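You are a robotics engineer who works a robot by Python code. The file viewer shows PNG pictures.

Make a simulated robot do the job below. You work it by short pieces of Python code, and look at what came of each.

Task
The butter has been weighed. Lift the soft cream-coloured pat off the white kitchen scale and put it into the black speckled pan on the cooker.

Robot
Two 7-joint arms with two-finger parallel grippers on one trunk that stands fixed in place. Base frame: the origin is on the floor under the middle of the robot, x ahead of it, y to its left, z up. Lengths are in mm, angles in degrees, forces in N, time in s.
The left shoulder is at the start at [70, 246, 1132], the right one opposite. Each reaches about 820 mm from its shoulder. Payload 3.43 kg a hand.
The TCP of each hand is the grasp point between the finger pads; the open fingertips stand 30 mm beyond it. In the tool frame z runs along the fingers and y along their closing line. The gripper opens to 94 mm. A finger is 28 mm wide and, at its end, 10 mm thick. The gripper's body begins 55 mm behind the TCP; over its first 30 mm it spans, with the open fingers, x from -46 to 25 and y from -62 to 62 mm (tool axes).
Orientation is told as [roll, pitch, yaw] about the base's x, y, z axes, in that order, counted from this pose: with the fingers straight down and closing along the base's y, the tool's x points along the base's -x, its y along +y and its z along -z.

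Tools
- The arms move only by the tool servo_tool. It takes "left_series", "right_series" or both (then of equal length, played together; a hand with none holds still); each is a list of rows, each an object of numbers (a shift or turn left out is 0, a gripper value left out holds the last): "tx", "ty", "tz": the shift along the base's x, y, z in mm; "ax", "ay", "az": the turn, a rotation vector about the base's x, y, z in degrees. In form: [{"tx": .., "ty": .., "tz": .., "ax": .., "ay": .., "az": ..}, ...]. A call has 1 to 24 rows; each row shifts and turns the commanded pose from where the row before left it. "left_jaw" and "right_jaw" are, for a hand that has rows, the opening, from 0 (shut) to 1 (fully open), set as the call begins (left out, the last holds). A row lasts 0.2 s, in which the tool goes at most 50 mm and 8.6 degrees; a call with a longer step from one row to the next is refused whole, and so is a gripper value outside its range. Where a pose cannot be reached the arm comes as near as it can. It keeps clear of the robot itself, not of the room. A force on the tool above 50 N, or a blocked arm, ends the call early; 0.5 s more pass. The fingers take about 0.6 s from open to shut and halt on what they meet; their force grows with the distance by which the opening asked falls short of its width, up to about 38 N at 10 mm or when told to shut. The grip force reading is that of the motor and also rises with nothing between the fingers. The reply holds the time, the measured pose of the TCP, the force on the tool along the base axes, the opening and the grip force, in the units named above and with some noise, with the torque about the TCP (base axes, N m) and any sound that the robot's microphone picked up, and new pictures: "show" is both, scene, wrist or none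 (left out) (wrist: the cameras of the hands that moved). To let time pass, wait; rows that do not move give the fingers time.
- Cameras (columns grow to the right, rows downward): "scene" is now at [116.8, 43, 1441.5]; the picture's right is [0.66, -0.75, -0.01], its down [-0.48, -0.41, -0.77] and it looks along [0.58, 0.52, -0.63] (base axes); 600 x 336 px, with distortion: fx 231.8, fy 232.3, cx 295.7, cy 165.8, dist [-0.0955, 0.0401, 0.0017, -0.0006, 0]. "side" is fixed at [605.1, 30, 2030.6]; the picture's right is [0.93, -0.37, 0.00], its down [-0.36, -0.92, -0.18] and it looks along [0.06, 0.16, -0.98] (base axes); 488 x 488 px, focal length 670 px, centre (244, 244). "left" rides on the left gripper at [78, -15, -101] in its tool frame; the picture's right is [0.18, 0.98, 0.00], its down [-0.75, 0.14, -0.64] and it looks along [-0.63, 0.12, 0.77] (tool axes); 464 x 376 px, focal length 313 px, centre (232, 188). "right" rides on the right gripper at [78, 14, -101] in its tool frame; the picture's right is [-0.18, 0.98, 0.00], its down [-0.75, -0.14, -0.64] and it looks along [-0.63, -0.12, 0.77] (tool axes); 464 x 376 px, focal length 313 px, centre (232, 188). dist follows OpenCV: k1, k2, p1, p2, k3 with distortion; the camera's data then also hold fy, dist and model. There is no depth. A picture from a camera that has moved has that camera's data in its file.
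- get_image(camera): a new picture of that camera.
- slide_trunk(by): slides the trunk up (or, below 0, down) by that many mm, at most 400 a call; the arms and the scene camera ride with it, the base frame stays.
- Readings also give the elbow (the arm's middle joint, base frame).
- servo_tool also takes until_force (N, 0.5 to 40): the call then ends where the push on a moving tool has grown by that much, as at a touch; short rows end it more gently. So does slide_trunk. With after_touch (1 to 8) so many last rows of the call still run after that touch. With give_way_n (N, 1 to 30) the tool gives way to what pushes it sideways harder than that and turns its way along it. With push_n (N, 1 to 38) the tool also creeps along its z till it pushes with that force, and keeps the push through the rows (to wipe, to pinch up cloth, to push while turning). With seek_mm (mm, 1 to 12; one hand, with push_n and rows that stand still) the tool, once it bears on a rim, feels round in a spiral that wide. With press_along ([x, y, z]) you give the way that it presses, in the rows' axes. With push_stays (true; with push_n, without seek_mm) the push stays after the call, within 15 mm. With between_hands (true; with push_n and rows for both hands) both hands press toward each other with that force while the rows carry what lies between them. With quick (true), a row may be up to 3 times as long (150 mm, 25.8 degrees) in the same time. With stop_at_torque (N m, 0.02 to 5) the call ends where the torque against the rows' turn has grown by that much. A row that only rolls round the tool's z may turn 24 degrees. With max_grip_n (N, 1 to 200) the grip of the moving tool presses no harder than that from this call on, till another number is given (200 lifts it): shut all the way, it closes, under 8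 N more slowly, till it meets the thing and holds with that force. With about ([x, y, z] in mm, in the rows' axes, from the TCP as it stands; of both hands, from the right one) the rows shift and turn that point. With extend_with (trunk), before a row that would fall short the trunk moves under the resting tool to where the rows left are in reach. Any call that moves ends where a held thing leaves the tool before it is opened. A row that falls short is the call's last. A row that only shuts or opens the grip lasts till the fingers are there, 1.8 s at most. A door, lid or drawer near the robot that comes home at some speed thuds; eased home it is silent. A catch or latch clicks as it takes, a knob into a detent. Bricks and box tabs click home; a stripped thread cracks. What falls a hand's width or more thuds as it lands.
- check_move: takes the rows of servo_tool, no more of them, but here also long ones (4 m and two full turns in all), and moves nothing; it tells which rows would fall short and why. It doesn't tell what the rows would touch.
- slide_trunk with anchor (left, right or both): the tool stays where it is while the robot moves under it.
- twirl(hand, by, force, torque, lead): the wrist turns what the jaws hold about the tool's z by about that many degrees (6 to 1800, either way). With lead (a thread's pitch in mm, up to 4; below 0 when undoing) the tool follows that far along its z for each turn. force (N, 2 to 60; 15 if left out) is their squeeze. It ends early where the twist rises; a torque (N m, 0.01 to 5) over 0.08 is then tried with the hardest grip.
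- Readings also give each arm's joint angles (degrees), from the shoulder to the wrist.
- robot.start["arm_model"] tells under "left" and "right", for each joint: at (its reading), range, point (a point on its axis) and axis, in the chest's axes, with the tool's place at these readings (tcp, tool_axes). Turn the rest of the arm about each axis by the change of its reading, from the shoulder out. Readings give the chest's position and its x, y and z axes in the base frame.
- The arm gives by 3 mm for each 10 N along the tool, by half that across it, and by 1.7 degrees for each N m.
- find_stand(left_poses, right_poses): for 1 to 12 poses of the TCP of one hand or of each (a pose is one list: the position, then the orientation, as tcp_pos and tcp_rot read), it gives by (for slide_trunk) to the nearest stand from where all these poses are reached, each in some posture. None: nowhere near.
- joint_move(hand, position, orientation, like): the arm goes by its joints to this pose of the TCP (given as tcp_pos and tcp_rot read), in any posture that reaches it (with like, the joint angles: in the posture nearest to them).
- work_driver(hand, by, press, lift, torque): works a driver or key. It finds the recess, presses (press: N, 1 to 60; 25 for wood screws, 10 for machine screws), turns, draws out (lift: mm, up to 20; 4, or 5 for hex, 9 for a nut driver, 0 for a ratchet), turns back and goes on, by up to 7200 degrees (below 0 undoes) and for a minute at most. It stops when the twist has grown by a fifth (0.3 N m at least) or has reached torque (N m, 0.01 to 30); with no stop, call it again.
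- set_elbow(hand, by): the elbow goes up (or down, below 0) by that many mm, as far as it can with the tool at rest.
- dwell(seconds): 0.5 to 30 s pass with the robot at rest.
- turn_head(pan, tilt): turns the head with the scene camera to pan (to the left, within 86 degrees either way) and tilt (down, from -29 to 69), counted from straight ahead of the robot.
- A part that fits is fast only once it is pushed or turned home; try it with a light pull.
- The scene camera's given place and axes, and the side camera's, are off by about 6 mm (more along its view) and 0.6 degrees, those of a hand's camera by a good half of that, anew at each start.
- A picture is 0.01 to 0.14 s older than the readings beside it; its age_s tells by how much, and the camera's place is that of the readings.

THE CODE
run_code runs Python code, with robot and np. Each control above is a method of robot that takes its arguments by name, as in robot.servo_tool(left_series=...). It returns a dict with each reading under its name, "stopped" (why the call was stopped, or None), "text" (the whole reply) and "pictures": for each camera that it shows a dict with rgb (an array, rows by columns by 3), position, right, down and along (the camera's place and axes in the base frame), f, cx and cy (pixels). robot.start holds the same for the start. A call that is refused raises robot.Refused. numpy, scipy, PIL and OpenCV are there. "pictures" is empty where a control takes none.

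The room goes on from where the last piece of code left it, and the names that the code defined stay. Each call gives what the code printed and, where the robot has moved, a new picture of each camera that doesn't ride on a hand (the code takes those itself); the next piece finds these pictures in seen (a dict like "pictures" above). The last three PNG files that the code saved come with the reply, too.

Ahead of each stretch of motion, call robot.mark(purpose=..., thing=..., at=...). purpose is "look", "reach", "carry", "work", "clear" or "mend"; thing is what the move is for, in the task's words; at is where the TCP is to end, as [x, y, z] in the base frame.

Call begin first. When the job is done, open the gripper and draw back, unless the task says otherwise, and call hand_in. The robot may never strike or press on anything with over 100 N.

Request:
begin()

```text
The code runs in /workdir/runs/start0.
time_s: 0.0
left_tcp_pos: [461.5, 327.6, 1279.6]
left_tcp_rot: [0.1, 0.0, 0.3]
left_force: [0.0, 0.5, 1.2]
left_ft_torque: [-0.01, 0.0, 0.0]
left_width: 94.4
left_finger_force: 0.1
left_joint angles: [169.7, 32.0, 21.3, 77.9, 11.1, -126.4, 56.3]
left_elbow: [142.9, 390.2, 1375.2]
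right_tcp_pos: [348.3, -84.2, 1314.9]
right_tcp_rot: [0.1, -0.1, 0.4]
right_force: [-0.2, -0.4, -0.6]
right_ft_torque: [0.0, -0.02, 0.01]
right_width: 94.2
right_finger_force: 0.0
right_joint angles: [155.2, 23.9, 74.5, 85.9, 95.3, 138.2, -170.0]
right_elbow: [191.7, -337.3, 1378.0]
trunk travel left (down, up): [-712.0, 128.0]
chest position: [-0.3, -13.7, 1134.1]
chest axes: [[1.0, -0.0001, 0.0003], [0.0001, 0.9999, 0.0111], [-0.0003, -0.0111, 0.9999]]
head pan, tilt: [41.5, 39.7]
at 0 s; pictures: scene, side
```

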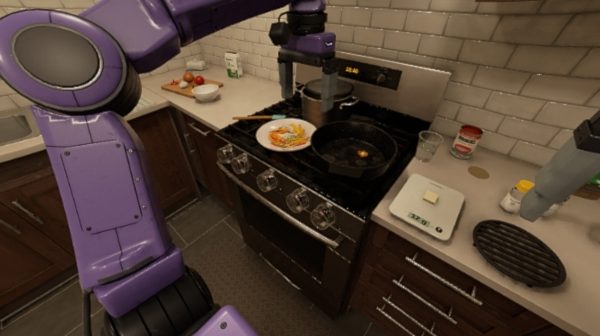

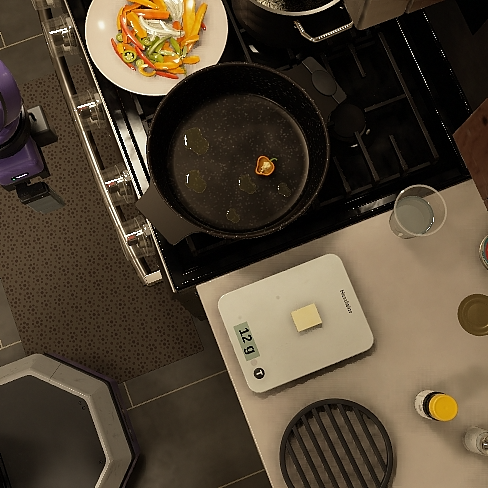

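```python
from PIL import Image
import cv2, json
print(robot.start.keys())
P=robot.start['pictures']
for k,p in P.items():
    print(k,{a:b for a,b in p.items() if a!='rgb'})
def crop(p,box,s,name):
    im=Image.fromarray(p['rgb']).crop(box); im=im.resize((im.width*s,im.height*s),Image.BICUBIC); im.save(name)
crop(P['side'],(266,278,346,358),10,'a.png')
crop(P['scene'],(380,155,480,245),9,'b.png')
r=robot.get_image(camera='right')
print(r.keys())
p=r['pictures']['right'];print({a:b for a,b in p.items() if a!='rgb'})
crop(p,(0,0,464,376),2,'c.png')
print(robot.start['arm_model'])
```

```text
dict_keys(['stopped', 'text', 'time_s', 'left_tcp_pos', 'left_tcp_rot', 'left_force', 'left_ft_torque', 'left_width', 'left_finger_force', 'left_joint angles', 'left_elbow', 'right_tcp_pos', 'right_tcp_rot', 'right_force', 'right_ft_torque', 'right_width', 'right_finger_force', 'right_joint angles', 'right_elbow', 'trunk travel left (down, up)', 'chest position', 'chest axes', 'head pan, tilt', 'pictures', 'arm_model'])
scene {'position': array([ 116.8,   43. , 1441.5]), 'right': array([ 0.6621, -0.7493, -0.0081]), 'down': array([-0.4781, -0.4141, -0.7746]), 'along': array([ 0.577 ,  0.5168, -0.6325]), 'f': 231.8, 'cx': 295.7, 'cy': 165.8, 'fy': 232.3, 'dist': array([-0.0955,  0.0401,  0.0017, -0.0006,  0.    ]), 'model': 'radial', 'age_s': 0.088}
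right {'position': array([ 270.6,  -70.5, 1415.1]), 'right': array([0.1797, 0.9837, 0.0022]), 'down': array([ 0.7539, -0.1392,  0.6421]), 'along': array([ 0.6319, -0.1137, -0.7666]), 'f': 313.2, 'cx': 232.0, 'cy': 188.0, 'age_s': 0.103}
left {'position': array([ 383. ,  312.1, 1379.9]), 'right': array([-0.19  ,  0.9818,  0.0011]), 'down': array([0.7524, 0.1448, 0.6425]), 'along': array([ 0.6306,  0.1229, -0.7663]), 'f': 313.2, 'cx': 232.0, 'cy': 188.0, 'age_s': 0.09}
side {'position': array([ 605.1,   30. , 2030.6]), 'right': array([ 0.93  , -0.3676,  0.    ]), 'down': array([-0.3619, -0.9155, -0.1758]), 'along': array([ 0.0646,  0.1635, -0.9844]), 'f': 670.4, 'cx': 244.0, 'cy': 244.0, 'age_s': 0.104}
dict_keys(['stopped', 'text', 'taken', 'pictures'])
{'position': array([ 270.6,  -70.5, 1415.1]), 'right': array([0.1797, 0.9837, 0.0022]), 'down': array([ 0.7539, -0.1392,  0.6421]), 'along': array([ 0.6319, -0.1137, -0.7666]), 'f': 313.2, 'cx': 232.0, 'cy': 188.0, 'age_s': 0.103}
{'left': {'at': [169.72, 31.96, 21.27, 77.93, 11.14, -126.38, 56.34], 'range': [[-66.0, 170.0], [-23.0, 147.0], [-147.0, 147.0], [2.0, 144.0], [-164.0, 164.0], [-164.0, 164.0], [-172.0, 172.0]], 'point': [[70.3, 189.6, -3.3], [70.3, 258.9, -4.1], [83.5, 305.6, 67.9], [142.4, 405.7, 236.7], [243.9, 403.1, 281.8], [462.7, 360.3, 327.0], [462.7, 359.2, 272.0]], 'axis': [[0.0, -0.9999, 0.0111], [-0.9839, 0.002, 0.1787], [-0.1517, -0.5385, -0.8289], [0.2687, 0.7845, -0.5589], [-0.9619, 0.188, -0.1985], [-0.7179, -0.4737, 0.5102], [0.0, 0.0209, 0.9998]], 'slides': [False, False, False, False, False, False, False], 'tcp': [462.7, 356.3, 137.0], 'tool_axes': [[-1.0, -0.0059, 0.0002], [-0.0059, 0.9998, -0.0209], [0.0, -0.0209, -0.9998]]}, 'right': {'at': [155.19, 23.93, 74.51, 85.93, 95.33, 138.19, -170.01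], 'range': [[-66.0, 170.0], [-23.0, 147.0], [-147.0, 147.0], [2.0, 144.0], [-164.0, 164.0], [-164.0, 164.0], [-172.0, 172.0]], 'point': [[70.3, -164.5, 0.6], [70.3, -233.7, 1.4], [103.7, -268.1, 73.9], [193.5, -322.2, 249.8], [250.3, -244.5, 305.2], [348.7, -50.5, 371.5], [348.7, -51.6, 316.5]], 'axis': [[0.0, -0.9999, 0.0111], [0.9076, -0.0047, -0.4198], [0.3837, -0.3964, 0.834], [-0.8292, 0.2496, 0.5001], [0.4327, 0.8531, 0.2915], [-0.1555, 0.8418, -0.517], [-0.0006, -0.02, -0.9998]], 'slides': [False, False, False, False, False, False, False], 'tcp': [348.6, -54.3, 181.5], 'tool_axes': [[-1.0, -0.0057, 0.0007], [-0.0057, 0.9998, -0.02], [-0.0006, -0.02, -0.9998]]}}
at 0 s; pictures: a.png, b.png, c.png
```

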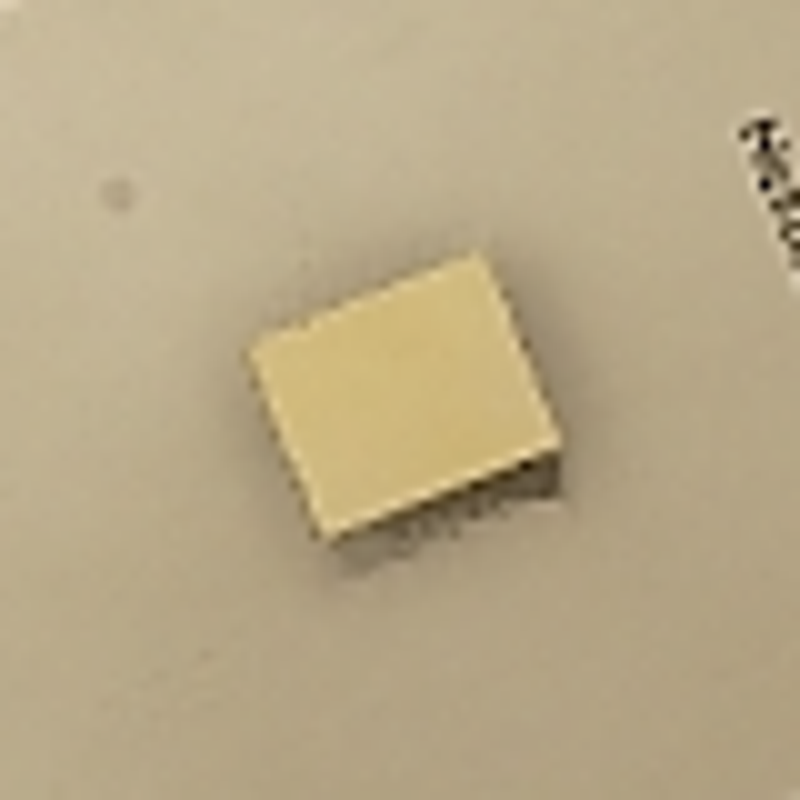

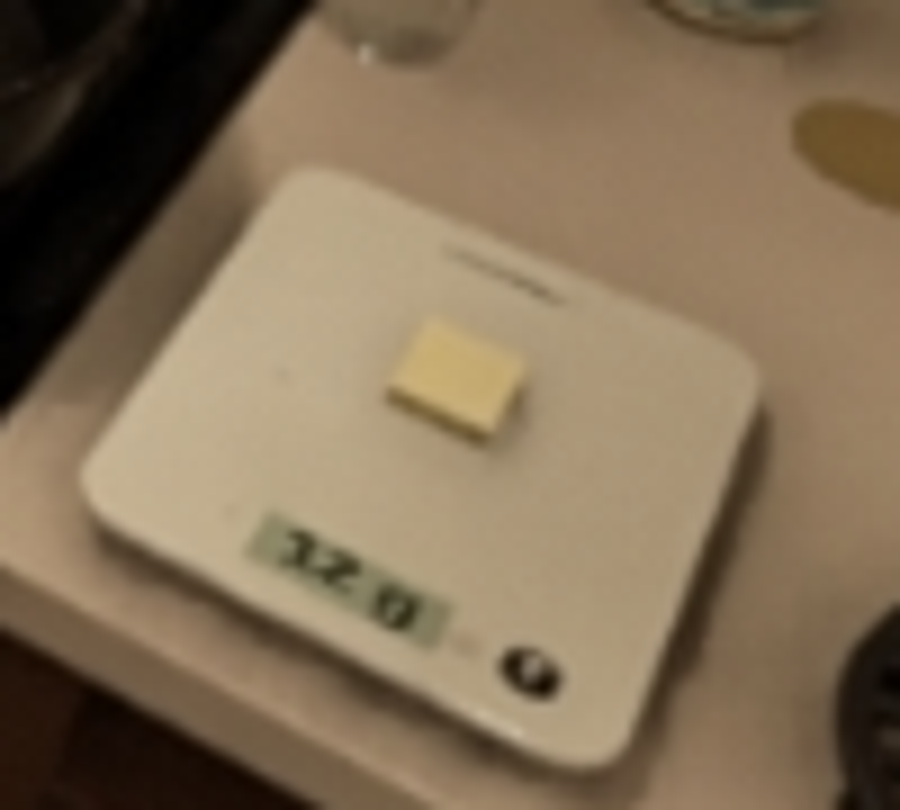

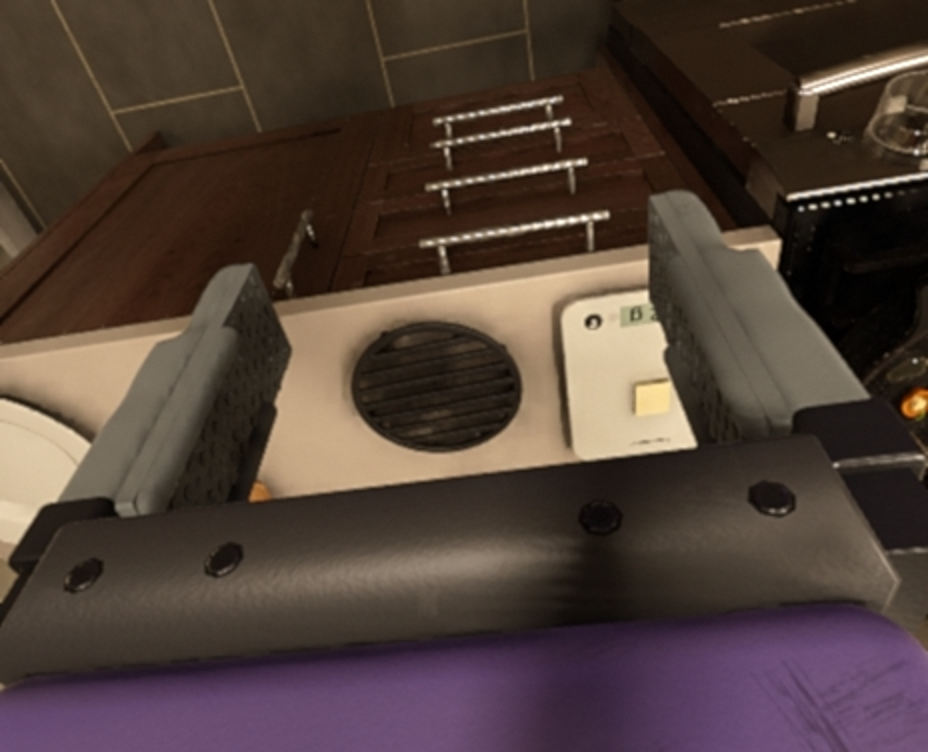

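```python
def ray(p,u,v):
    if 'dist' in p:
        K=np.array([[p['f'],0,p['cx']],[0,p['fy'],p['cy']],[0,0,1.]])
        x,y=cv2.undistortPointsIter(np.array([[[u,v]]],float),K,np.array(p['dist']),None,None,(3,100,1e-9))[0,0]
    else: x,y=(u-p['cx'])/p['f'],(v-p['cy'])/p['f']
    d=p['right']*x+p['down']*y+p['along']; return d/np.linalg.norm(d)
def onz(p,u,v,z):
    d=ray(p,u,v); return p['position']+d*(z-p['position'][2])/d[2]
def tri(*obs):
    A=np.zeros((3,3));b=np.zeros(3);Ms=[]
    for p,u,v in obs:
        d=ray(p,u,v);M=np.eye(3)-np.outer(d,d);A+=M;b+=M@p['position'];Ms.append((M,p['position']))
    X=np.linalg.solve(A,b);return X.round(1),[round(float(np.linalg.norm(M@(X-o))),1) for M,o in Ms]
def proj(p,X):
    d=np.array(X,float)-p['position'];x,y,z=d@p['right'],d@p['down'],d@p['along']
    if 'dist' in p:
        K=np.array([[p['f'],0,p['cx']],[0,p['fy'],p['cy']],[0,0,1.]])
        return cv2.projectPoints(np.array([[x,y,z]]),np.zeros(3),np.zeros(3),K,np.array(p['dist']))[0][0,0]
    return np.array([p['cx']+p['f']*x/z,p['cy']+p['f']*y/z])
def avg(cam,n=6):
    ps=[robot.get_image(camera=cam)['pictures'][cam] for i in range(n)]
    p=dict(ps[-1]);p['rgb']=np.mean([q['rgb'] for q in ps],0).round().astype(np.uint8);return p
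S0=avg('side');C0=avg('scene');R0=avg('right');L0=avg('left')
side=[(248,352),(480,250),(562,442),(328,543)] # near-left, far-left, far-right, near-right
sce=[(388,378),(433,316),(528,358),(487,427)]
rig=[(668,384),(670,413),(636,415),(635,386)]
for a,b,c in zip(side,sce,rig):
    oa=(S0,266+a[0]/10,278+a[1]/10);ob=(C0,380+b[0]/9,155+b[1]/9);oc=(R0,c[0]/2,c[1]/2)
    print(tri(oa,ob,oc),tri(oa,ob),tri(oa,oc))
crop(L0,(0,0,464,376),2,'a.png')
crop(S0,(100,30,380,280),4,'b.png')
crop(C0,(280,80,480,250),5,'c.png')
```

```text
(array([707.3,  67.2, 943.2]), [10.0, 2.0, 9.8]) (array([704.6,  71.8, 948.2]), [5.0, 5.0]) (array([708. ,  67.7, 939.1]), [9.8, 9.8])
(array([747.9,  67.8, 943.2]), [10.7, 3.5, 7.5]) (array([745.8,  71.4, 947. ]), [6.9, 6.9]) (array([749.1,  69.9, 939.4]), [9.0, 9.0])
(array([748.1,  34.8, 941.9]), [10.3, 3.4, 8.8]) (array([746. ,  39. , 947.6]), [5.9, 5.9]) (array([749.7,  36.1, 935.3]), [9.2, 9.2])
(array([707. ,  34.6, 941.7]), [9.4, 2.9, 9.4]) (array([704.9,  39.2, 947.4]), [4.6, 4.6]) (array([708.2,  35.1, 935.6]), [9.1, 9.1])
at 0 s; pictures: a.png, b.png, c.png
```

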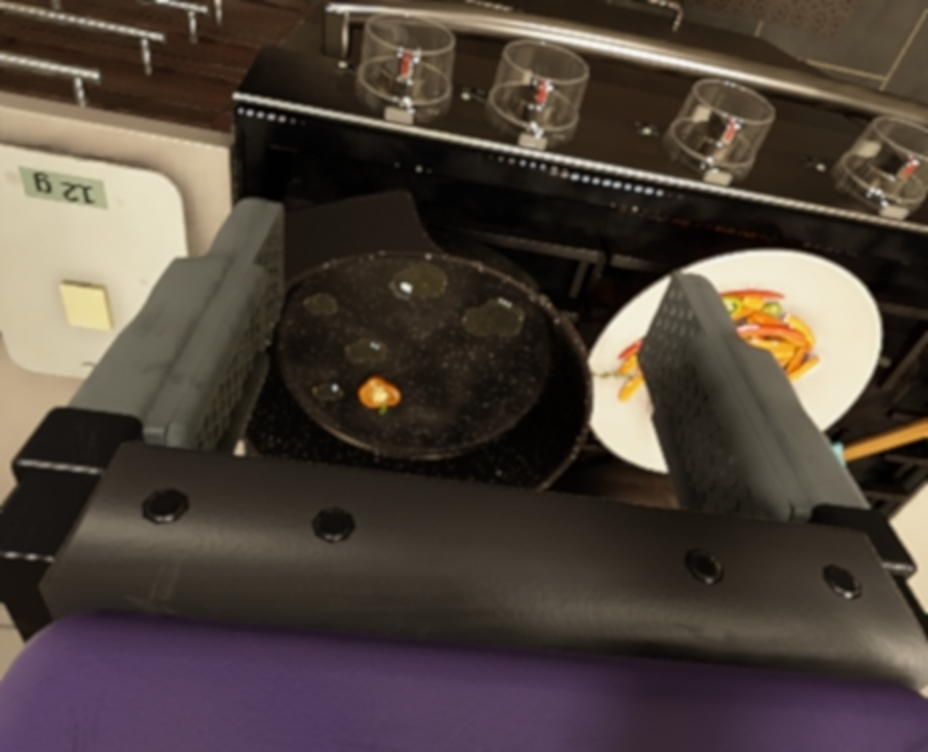

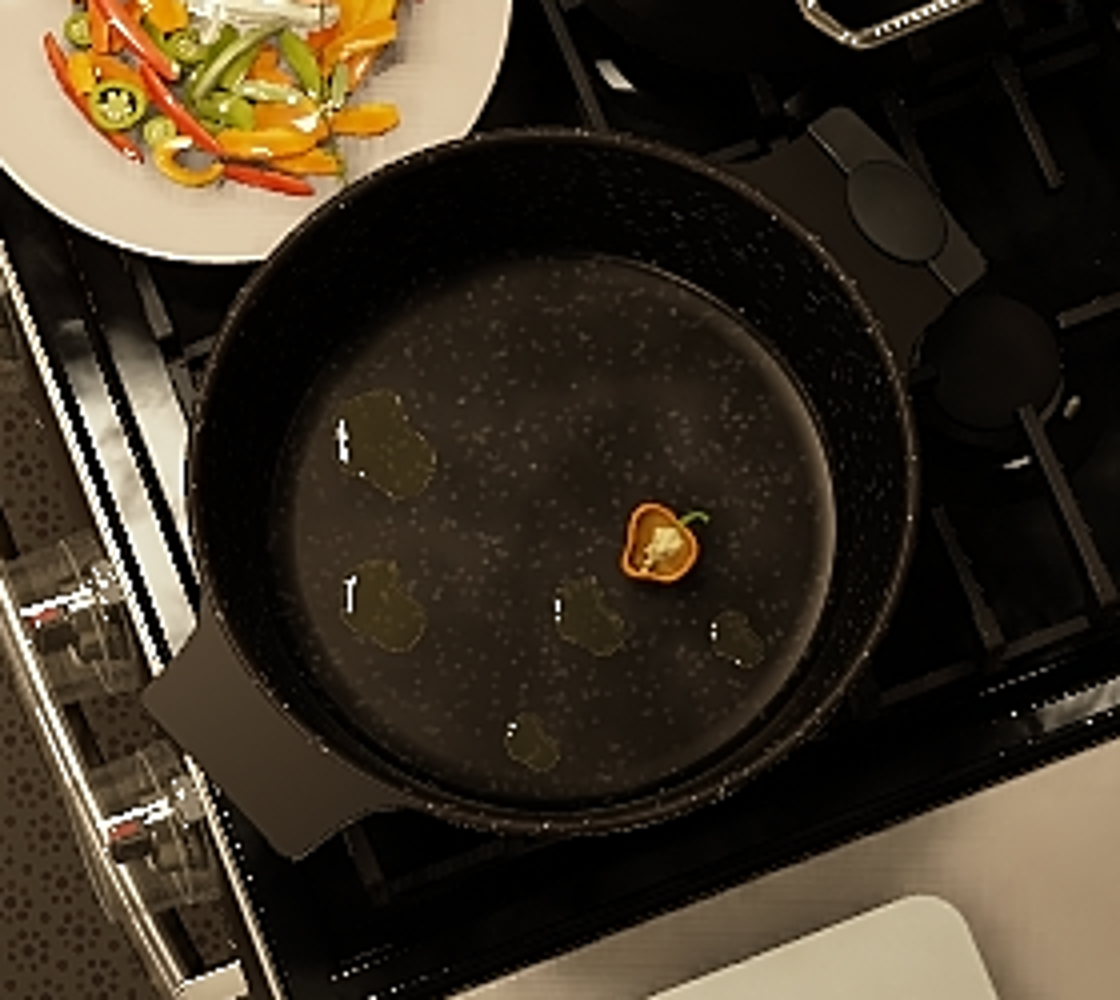

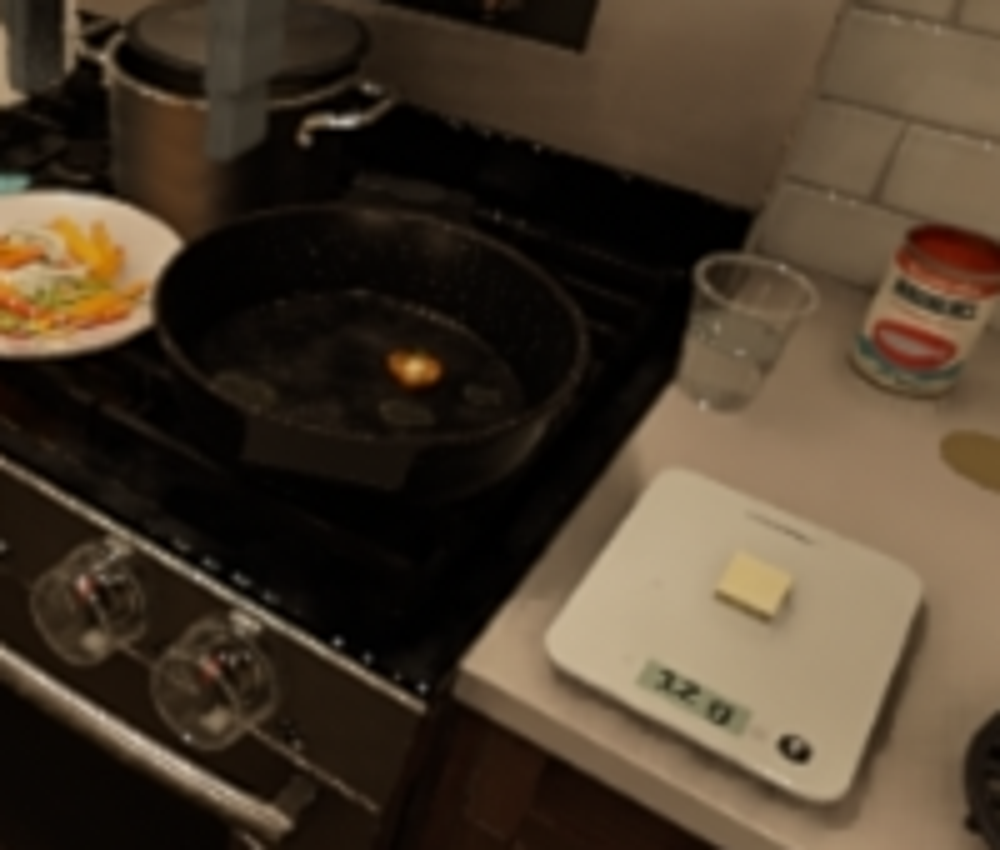

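```python
lef=[(103,289),(112,331),(69,325),(59,284)]
for a,b,c,d in zip(side,sce,rig,lef):
    oa=(S0,266+a[0]/10,278+a[1]/10);ob=(C0,380+b[0]/9,155+b[1]/9);oc=(R0,c[0]/2,c[1]/2);od=(L0,d[0]/2,d[1]/2)
    print(tri(oa,ob,oc,od),tri(oc,od),tri(ob,oc,od))
print('T',tri((S0,259,373),(C0,380+529/9,155+672/9),(R0,594/2,322/2)))
s=lambda u,v:(S0,100+u/4,30+v/4); c=lambda u,v:(C0,280+u/5,80+v/5); l=lambda u,v:(L0,u/2,v/2)
print('pepper',tri(s(660,545),c(415,368),l(379,393)))
print('oil1',tri(s(590,618),c(407,411),l(366,351)))
print('oil2',tri(s(738,640),c(484,395),l(328,391)))
print('oil3',tri(s(385,443),c(245,388),l(492,318)))
print('oil4',tri(s(385,606),l(418,281)))
print('oil5',tri(s(531,742),l(320,304)))
from scipy.optimize import least_squares
rim=[s(560,130),s(912,480),s(560,828),s(195,480),s(300,225),s(810,235),s(810,725),s(320,742),
     c(155,300),c(330,205),c(583,340),c(400,441),c(245,415),c(500,245),c(220,225),c(530,412),
     l(400,253),l(590,390),l(530,287),l(300,277),l(555,477)]
def res(q):
    return [np.linalg.norm(onz(*o,q[2])[:2]-q[:2])-q[3] for o in rim]
q=least_squares(res,[700,320,1000,140]);print(q.x,q.fun.round(1))
for hand in ['left','right']:
  for pitch in [0,-10,-20]:
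    poses=[[727,50,965,0,pitch,0],[727,50,1090,0,pitch,0],[700,320,1090,0,pitch,0],[700,320,970,0,pitch,0]]
    print(hand,pitch,robot.find_stand(**{hand+'_poses':poses})['text'])
```

```text
(array([710.5,  69. , 938.5]), [9.6, 3.9, 10.5, 4.1]) (array([725.4,  63.1, 920.8]), [1.4, 1.4]) (array([723.3,  65.2, 926.7]), [5.0, 3.5, 3.2])
(array([751.7,  69.7, 939.1]), [10.1, 5.5, 8.2, 4.6]) (array([766.7,  65.6, 923.7]), [0.3, 0.3]) (array([766.1,  65.6, 926.7]), [3.2, 1.5, 2.0])
(array([751.1,  36. , 939.1]), [9.9, 4.4, 9.4, 3.9]) (array([765.6,  29.6, 923.2]), [1.2, 1.2]) (array([763.8,  31.2, 928.1]), [4.4, 4.0, 0.8])
(array([710.1,  35.9, 938.5]), [9.1, 3.7, 9.9, 3.8]) (array([723.9,  29.1, 921.9]), [0.8, 0.8]) (array([721.7,  31.5, 927.7]), [5.0, 4.4, 1.0])
T (array([623. ,  -2.7, 937.2]), [10.3, 2.8, 8.2])
pepper (array([756.9, 307.9, 965.1]), [7.5, 8.0, 0.9])
oil1 (array([719.4, 292. , 956.9]), [7.2, 7.8, 0.7])
oil2 (array([773.1, 261.4, 954.8]), [7.1, 8.5, 1.6])
oil3 (array([667.8, 391.5, 956.3]), [9.3, 8.9, 1.3])
oil4 (array([639. , 329.1, 966.1]), [3.5, 3.5])
oil5 (array([674.1, 255.2, 965.8]), [2.4, 2.4])
[ 723.11952417  338.30619453 1016.88620111  141.65901988] [ 6.9 -5.8 -3.5  4.9 10.3  0.5 -6.1 -0.3 -9.2 -2.8  8.   0.8  4.1  5.
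 -8.2  2.6 -2.8 -3.7 -0.9 -1.9  2.1]
left 0 by: None
left -10 by: None
left -20 by: None
right 0 by: None
right -10 by: None
right -20 by: None
at 0 s; pictures: scene, side
```

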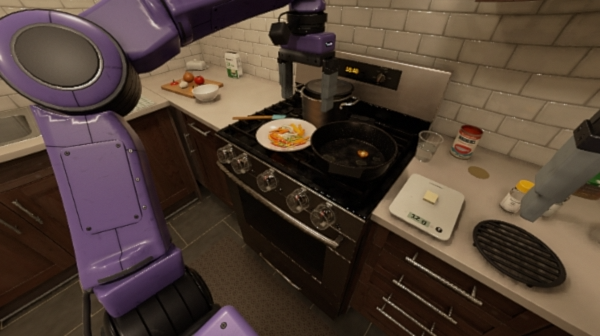

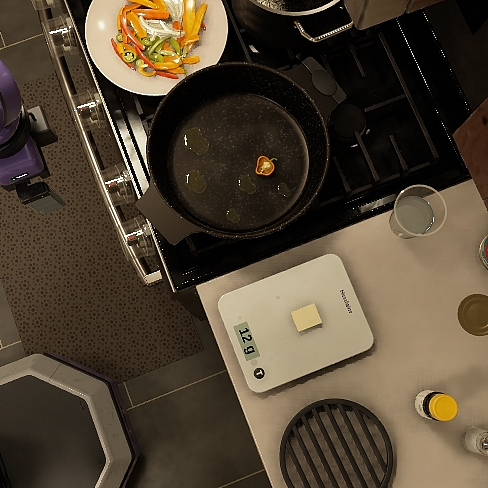

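```python
for hand in ['left','right']:
  for pitch in [-22,-25,-30,-35,-40,-45,-55]:
    a=[[740,48,955,0,pitch,0]]
    b=[[730,350,975,0,pitch,0]]
    m=[[720,60,1080,0,pitch,0],[720,330,1080,0,pitch,0]]
    print(hand,pitch,[robot.find_stand(**{hand+'_poses':x})['text'] for x in (a,b,a+b+m)])
for pitch in [-25,-30,-35,-40]:
    r=robot.check_move(left_series=[dict(tx=690-461.5,ty=48-327.6,tz=1040-1279.6,ay=pitch),dict(tx=50,tz=-85),dict(tx=-20,tz=125),dict(ty=300),dict(tx=10,tz=-105)])
    print(pitch,r['text'])
```

```text
left -22 ['by: None', 'by: None', 'by: None']
left -25 ['by: None', 'by: 0.0', 'by: None']
left -30 ['by: None', 'by: 0.0', 'by: None']
left -35 ['by: 0.0', 'by: 0.0', 'by: 0.0']
left -40 ['by: 0.0', 'by: 0.0', 'by: 0.0']
left -45 ['by: 0.0', 'by: 0.0', 'by: 0.0']
left -55 ['by: 0.0', 'by: 0.0', 'by: 0.0']
right -22 ['by: None', 'by: None', 'by: None']
right -25 ['by: None', 'by: None', 'by: None']
right -30 ['by: None', 'by: None', 'by: None']
right -35 ['by: None', 'by: None', 'by: None']
right -40 ['by: None', 'by: None', 'by: None']
right -45 ['by: None', 'by: None', 'by: None']
right -55 ['by: -100.0', 'by: None', 'by: None']
-25 every row is in reach
-30 every row is in reach
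-35 every row is in reach
-40 every row is in reach
at 0 s; pictures: scene, side
```

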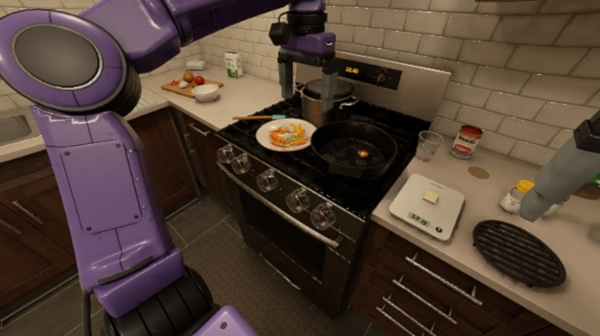

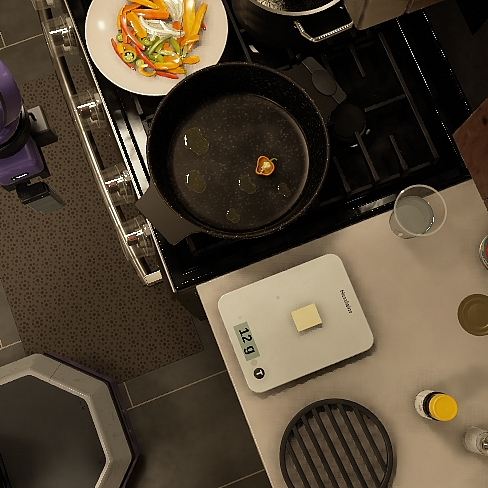

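```python
for pitch in [0,-10,-15,-18,-20,-22]:
    r=robot.check_move(left_series=[dict(tx=690-461.5,ty=48-327.6,tz=1030-1279.6,ay=pitch),dict(tx=48,tz=-80),dict(tx=-40,tz=125,ty=60),dict(ty=240),dict(tx=30,tz=-90)])
    print(pitch,r['text'])
crop(C0,(250,0,360,120),8,'a.png')
crop(S0,(0,40,100,230),5,'b.png')
from scipy.spatial.transform import Rotation as Rot
AM=robot.start['arm_model']['left']
pts=np.array(AM['point']);print(np.linalg.norm(pts[3]-pts[1]),np.linalg.norm(pts[5]-pts[3]))
```

```text
0 left hand would fall short: row 1, 2, 3, 4, 5 (row 1: the arm is stretched; short by 50.0 mm and 0.0 degrees; no clear posture reaches the last pose from here; it does with the tool turned by [0.0, -30.0, 0.0] degrees about the base axes; with extend_with the robot looks for a place from which the rows are in reach)
-10 left hand would fall short: row 2, 3, 5 (row 2: the arm is stretched; short by 86.0 mm and 0.0 degrees; no clear posture reaches the last pose from here; it does with the tool turned by [21.0, -21.0, 4.0] degrees about the base axes; with extend_with the robot looks for a place from which the rows are in reach)
-15 left hand would fall short: row 2, 3 (row 2: the arm is stretched; short by 47.0 mm and 0.0 degrees; another posture of the arm reaches the last pose; with extend_with the robot looks for a place from which the rows are in reach)
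-18 left hand would fall short: row 2 (row 2: the arm is stretched; short by 27.0 mm and 0.0 degrees; another posture of the arm reaches the last pose; with extend_with the robot looks for a place from which the rows are in reach)
-20 left hand would fall short: row 2 (row 2: the arm is stretched; short by 12.0 mm and 0.0 degrees; another posture of the arm reaches the last pose; with extend_with the robot looks for a place from which the rows are in reach)
-22 every row is in reach
291.089831495365 335.86803956315936
at 0 s; pictures: scene, side, a.png, b.png
```

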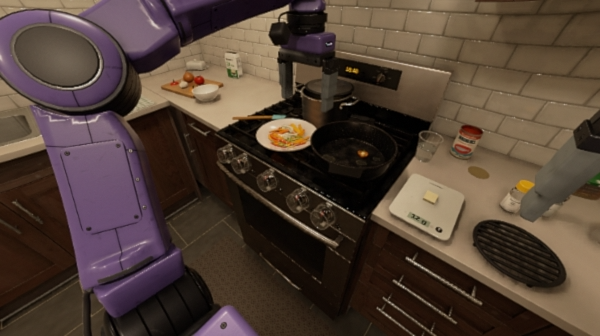

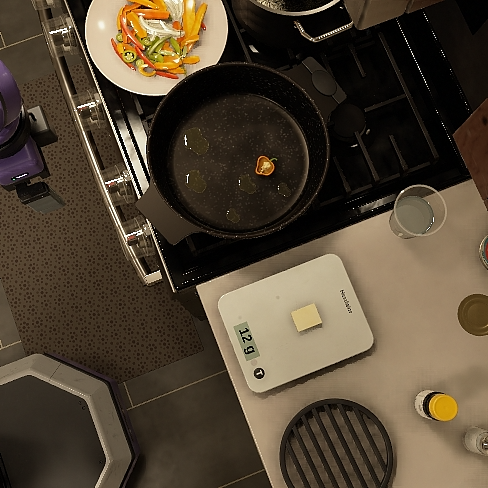

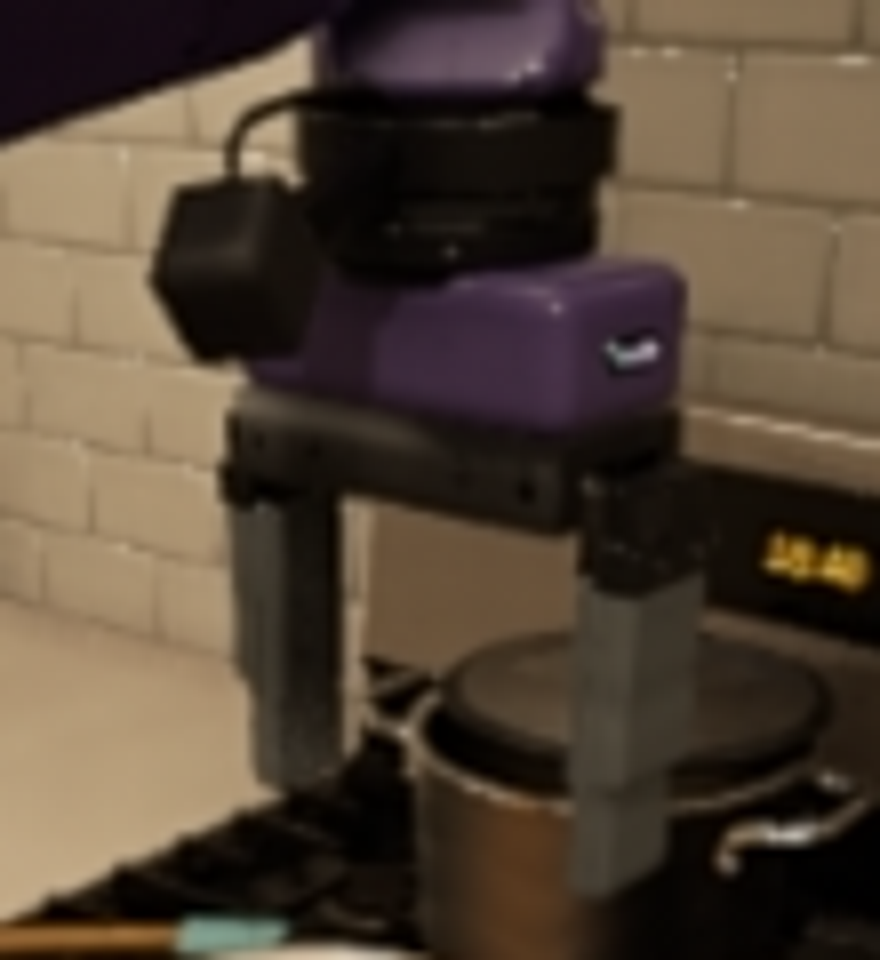

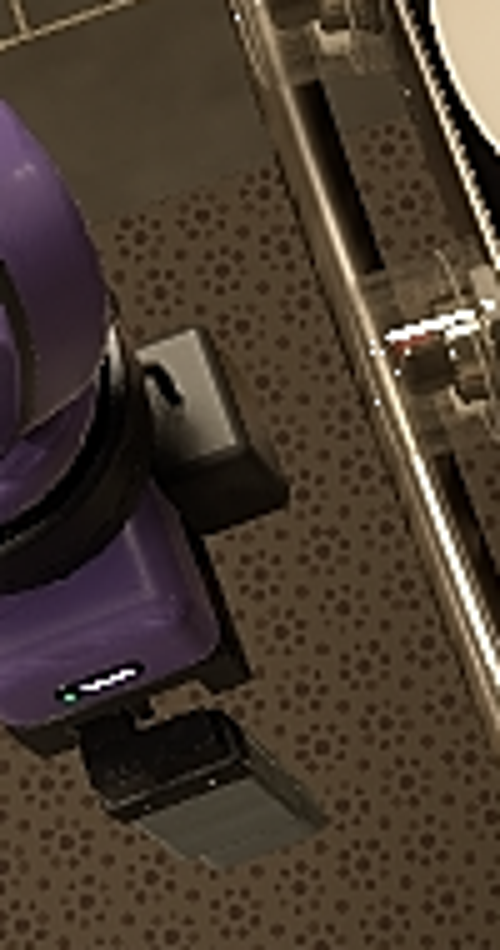

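```python
def adj(p,d):
    q=dict(p);R=Rot.from_rotvec(np.radians(d[3:])).as_matrix()
    q['position']=p['position']+d[:3]
    for k in('right','down','along'):q[k]=R@p[k]
    return q
cams=[S0,C0,R0,L0]
idx=lambda p:[i for i,c_ in enumerate(cams) if c_ is p][0]
tracks=[]
for a,b,c_,d in zip(side,sce,rig,lef):
    tracks.append([(S0,266+a[0]/10,278+a[1]/10),(C0,380+b[0]/9,155+b[1]/9),(R0,c_[0]/2,c_[1]/2),(L0,d[0]/2,d[1]/2)])
tracks+=[[(S0,259.5,373.5),(C0,380+529/9,155+672/9),(R0,594/2,322/2)],
 [s(660,545),c(415,368),l(379,393),(R0,915/2,405/2)],[s(590,618),c(407,411),l(366,351)],[s(738,640),c(484,395),l(328,391)],[s(385,443),c(245,388),l(492,318)],[s(385,606),l(418,281)],[s(531,742),l(320,304)],
 [s(143,700),c(243,459),l(410,190)]]
X0=np.array([tri(*t)[0] for t in tracks])
sig=np.array([[4,4,4,.4,.4,.4]]*2+[[2,2,2,.25,.25,.25]]*2)
def f(v):
    D=v[:24].reshape(4,6);X=v[24:-4].reshape(-1,3);q=v[-4:];cs=[adj(p,d) for p,d in zip(cams,D)]
    r=list((D/sig).ravel())
    for t,x in zip(tracks,X):
        for p,u,w in t:r+=list((proj(cs[idx(p)],x)-[u,w])/.5)
    r+=[(np.linalg.norm(onz(cs[idx(p)],u,w,q[2])[:2]-q[:2])-q[3])/2.5 for p,u,w in rim]
    return r
sol=least_squares(f,np.r_[np.zeros(24),X0.ravel(),q.x])
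np.set_printoptions(suppress=True,precision=2,linewidth=150)
D=sol.x[:24].reshape(4,6)
print(D);print(sol.x[24:-4].reshape(-1,3));print(sol.x[-4:],sol.cost)
```

```text
[[ 2.5  -0.96 -2.03 -0.51 -0.45 -0.15]
 [-3.13 -0.93  0.68  0.28  0.31 -0.06]
 [-1.03  0.97  1.03  0.04 -0.01  0.45]
 [ 1.19 -0.5  -0.69  0.11  0.08 -0.23]]
[[ 717.91   66.96  928.18]
 [ 759.41   68.25  929.84]
 [ 759.13   33.6   929.58]
 [ 717.69   33.22  928.46]
 [ 633.81   -4.76  920.69]
 [ 768.78  306.79  951.91]
 [ 730.63  290.96  942.32]
 [ 785.    259.88  940.81]
 [ 678.21  393.34  940.42]
 [ 652.63  326.62  941.55]
 [ 687.84  249.89  943.92]
 [ 548.94  309.51 1005.9 ]]
[ 732.33  337.51 1007.28  143.65] 26.18944167302068
at 0 s; pictures: none, as the robot has not moved
```

```python
def ease(n):
    t=np.linspace(0,1,n+1);return t*t*(3-2*t)
def line(d,rv=(0,0,0),n=8):
    w=np.diff(ease(n));v=np.r_[d,rv].astype(float)
    return [dict(zip(('tx','ty','tz','ax','ay','az'),map(float,v*k))) for k in w]
def rd(r):
    print({k:r[k] for k in r if k.startswith('left') or k in('stopped','time_s','chest position','chest axes') or 'sound' in k})
cur=np.array(robot.start['left_tcp_pos']);R_cur=Rot.from_euler('xyz',robot.start['left_tcp_rot'],degrees=True)
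Rg=Rot.from_euler('xyz',[0,-26,0.5],degrees=True)
tgt=np.array([718,50.5,995])
rows=line(tgt-cur,(Rg*R_cur.inv()).as_rotvec(degrees=True),16)
ck=robot.check_move(left_series=rows+[dict(tx=22,tz=-45)]);print(ck['text'])
if 'every row' in ck['text']:
    robot.mark(purpose='reach',thing='pat of butter',at=tgt.tolist())
    r=robot.servo_tool(left_series=rows,left_jaw=0.6,show='wrist');print(r['text'])
    L1=avg('left');crop(L1,(0,0,464,376),2,'a.png')
```

```text
every row is in reach
time_s: 4.4
left_tcp_pos: [718.9, 53.2, 992.0]
left_tcp_rot: [-0.1, -26.0, 0.7]
left_force: [0.2, 0.4, 0.3]
left_ft_torque: [-0.03, 0.01, 0.02]
left_width: 56.0
left_finger_force: 0.1
left_joint angles: [116.3, -5.2, 30.7, 48.3, -25.4, -58.5, 51.2]
left_elbow: [335.9, 205.8, 1235.2]
right_tcp_pos: [348.1, -83.9, 1314.7]
right_tcp_rot: [0.2, -0.1, 0.4]
right_force: [-0.4, 0.1, 0.2]
right_ft_torque: [0.05, 0.01, 0.0]
right_width: 94.2
right_finger_force: 0.0
right_joint angles: [155.1, 23.8, 74.6, 85.8, 95.4, 138.1, -169.8]
right_elbow: [191.4, -337.2, 1379.9]
left joints allow a turn about the tool's z of: [240.0, -130.0]
trunk travel left (down, up): [-712.0, 128.0]
chest position: [-0.1, -14.8, 1132.4]
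chest axes: [[1.0, 0.0003, 0.0001], [-0.0003, 0.9999, 0.012], [-0.0001, -0.012, 0.9999]]
head pan, tilt: [41.5, 39.7]
at 4 s; pictures: scene, side, a.png
```

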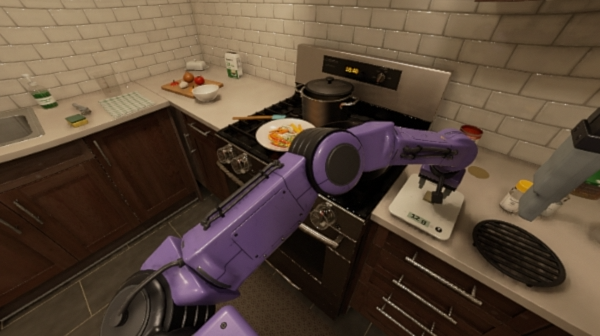

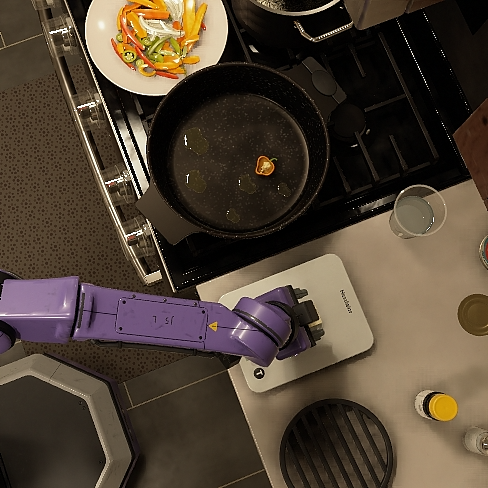

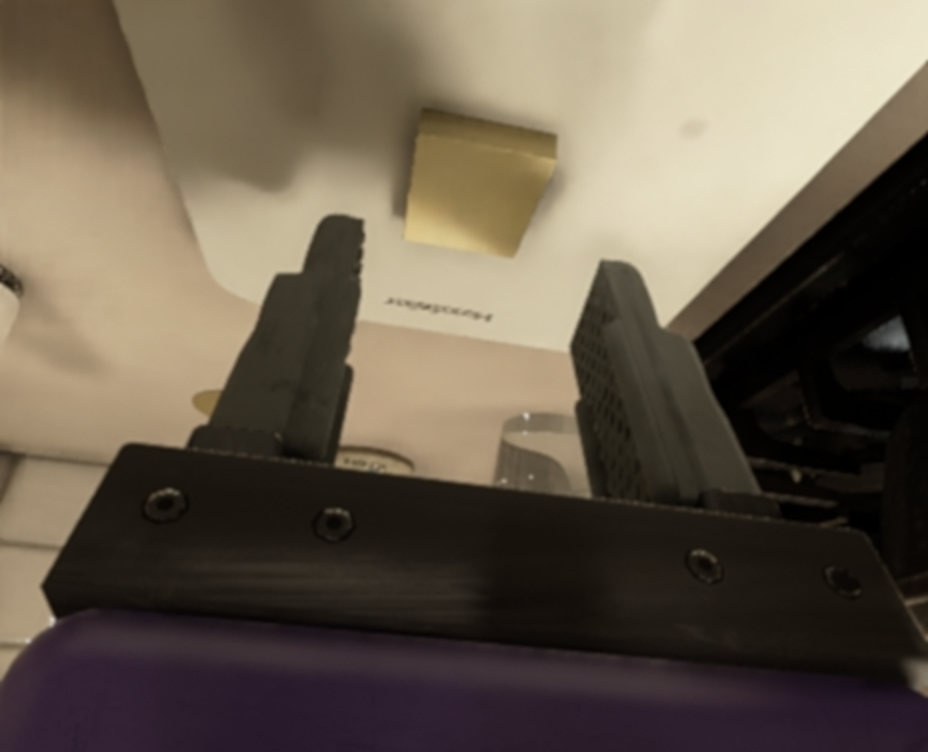

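```python
print({a:b for a,b in L1.items() if a!='rgb'})
lef1=[(557,159),(515,257),(404,238),(418,133)]
cams=[S0,C0,R0,L0,L1]
for t,d in zip(tracks,lef1): t.append((L1,d[0]/2,d[1]/2))
tracks.append([(S0,266+11.9,278+19.4),(L1,693/2,128/2),(C0,380+283/9,155+376/9)])
Rl=lambda p:np.array([p['right'],p['down'],p['along']]).T
def dl(p,d):
    M=Rl(p)@Rl(L0).T;return np.r_[M@d[:3],M@d[3:]]
X0=np.array([tri(*t)[0] for t in tracks])
def f(v):
    D=v[:24].reshape(4,6);X=v[24:-4].reshape(-1,3);q=v[-4:];cs=[adj(p,d) for p,d in zip(cams,D)]+[adj(L1,dl(L1,D[3]))]
    r=list((D/sig).ravel())
    for t,x in zip(tracks,X):
        for p,u,w in t:r+=list((proj(cs[idx(p)],x)-[u,w])/.5)
    r+=[(np.linalg.norm(onz(cs[idx(p)],u,w,q[2])[:2]-q[:2])-q[3])/2.5 for p,u,w in rim]
    r+=list((X[:4,2]-X[:4,2].mean())/.2)
    return r
sol=least_squares(f,np.r_[np.zeros(24),X0.ravel(),q.x])
D=sol.x[:24].reshape(4,6);X=sol.x[24:-4].reshape(-1,3)
print(D);print(X);print(sol.x[-4:],sol.cost)
A1=adj(L1,dl(L1,D[3]))
for h in (8,9,10,11): print(h,2*proj(A1,X[0]-[0,0,h]),2*proj(A1,X[3]-[0,0,h]))
T=np.array(r['left_tcp_pos']);Rt=Rot.from_euler('xyz',r['left_tcp_rot'],degrees=True).as_matrix()@np.diag([-1,1,-1])
for x in (14,-14):
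    for y in(-28,28):print(x,y,2*proj(A1,T+Rt@[x,y,30]),2*proj(L1,T+Rt@[x,y,30]),T+Rt@[x,y,30])
crop(L1,(130,30,360,210),5,'a.png')
```

```text
{'position': array([ 603.6,   34.9, 1049.3]), 'right': array([-0.18,  0.98, -0.08]), 'down': array([0.39, 0.14, 0.91]), 'along': array([ 0.9 ,  0.13, -0.41]), 'f': 313.2, 'cx': 232.0, 'cy': 188.0, 'age_s': 0.09}
[[ 1.98 -0.63 -3.09 -0.53 -0.38 -0.06]
 [-2.03 -0.66  2.2   0.15  0.08  0.04]
 [-0.32  1.39  2.19  0.09 -0.24  0.54]
 [-1.52 -1.06  0.46 -0.12 -0.31 -0.22]]
[[ 714.54   67.29  937.91]
 [ 756.6    67.74  937.93]
 [ 756.37   33.81  937.97]
 [ 714.76   33.54  937.92]
 [ 631.83   -4.3   929.53]
 [ 765.24  304.57  960.02]
 [ 727.37  288.93  950.36]
 [ 781.26  258.14  949.23]
 [ 675.23  390.31  948.14]
 [ 649.99  324.24  949.18]
 [ 685.07  248.23  951.65]
 [ 547.15  307.47 1012.05]
 [ 705.63   98.32  928.8 ]]
[ 728.87  335.07 1014.65  142.51] 33.16720009684025
8 [557.32 134.04] [421.73 107.84]
9 [557.4 131. ] [422.18 104.79]
10 [557.48 127.98] [422.62 101.76]
11 [557.56 124.97] [423.07  98.74]
14 -28 [368.91 211.87] [361.77 208.9 ] [719.79  25.16 958.94]
14 28 [605.27 251.34] [600.25 249.42] [719.15  81.15 958.86]
-14 -28 [359.84 312.49] [352.91 310.99] [744.95  25.46 971.22]
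-14 28 [571.28 343.82] [566.24 343.04] [744.31  81.46 971.13]
at 4 s; pictures: a.png
```

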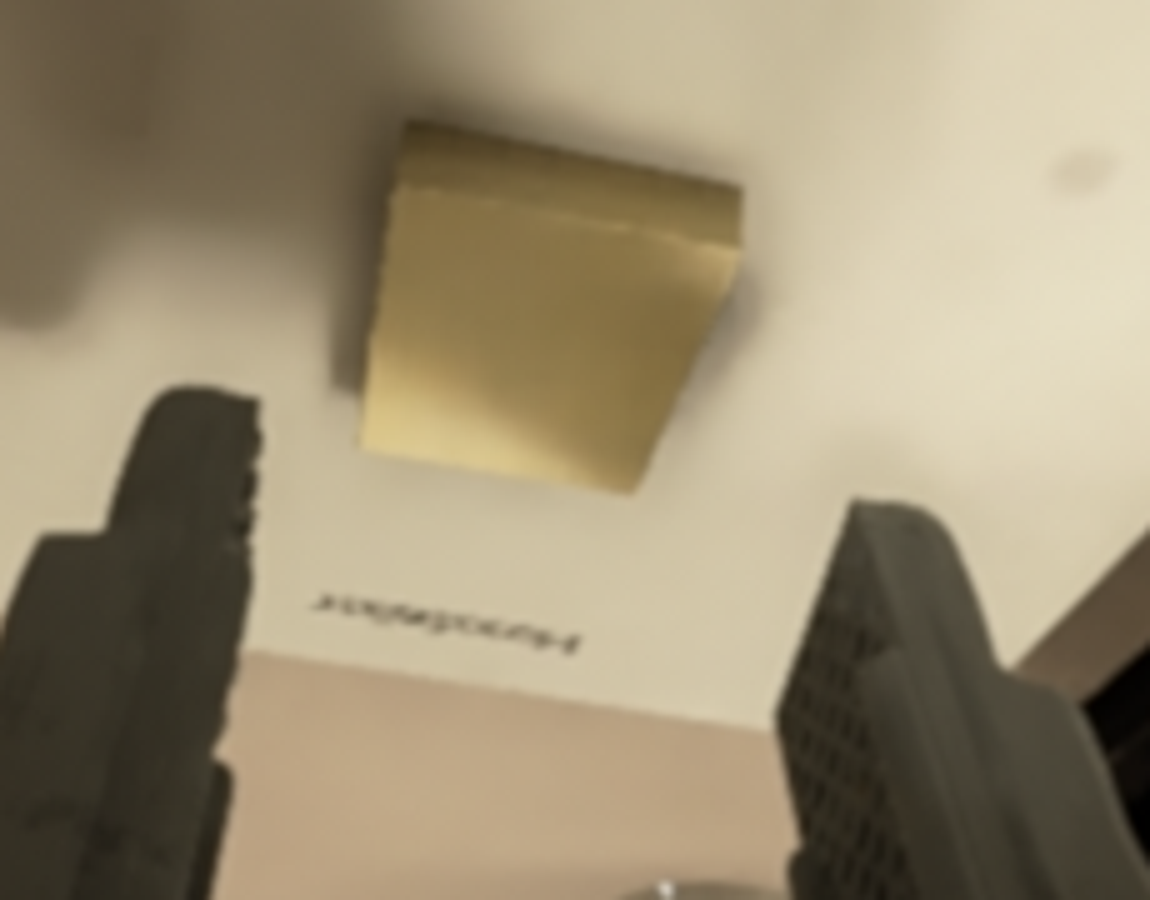

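```python
robot.mark(purpose='reach',thing='pat of butter',at=[730,50.8,963])
r=robot.servo_tool(left_series=line(np.array([730,50.8,968])-T,n=5),show='wrist');rd(r)
L2=avg('left');crop(L2,(130,50,360,230),5,'a.png')
C2=avg('scene');crop(C2,(380,155,480,245),9,'b.png')
A2=adj(L2,dl(L2,D[3]))
for x in X[:4]:print((proj(A2,x)-[130,50])*5)
```

```text
{'stopped': None, 'time_s': 5.8, 'left_tcp_pos': [729.0, 51.1, 969.5], 'left_tcp_rot': [0.1, -25.9, 0.7], 'left_force': [-1.4, -0.6, 0.5], 'left_ft_torque': [-0.02, 0.02, 0.04], 'left_width': 56.0, 'left_finger_force': 0.0, 'left_joint angles': [110.7, -7.0, 30.2, 41.4, -25.1, -59.1, 49.6], 'left_elbow': [346.4, 196.3, 1209.4], "left joints allow a turn about the tool's z of": [230.0, -130.0], 'chest position': [0.1, -14.9, 1132.4], 'chest axes': [[1.0, 0.0003, 0.0], [-0.0003, 0.9999, 0.0121], [0.0, -0.0121, 0.9999]]}
[788.7  256.52]
[661.67 508.52]
[347.65 455.85]
[385.73 182.7 ]
at 6 s; pictures: scene, side, a.png, b.png
```

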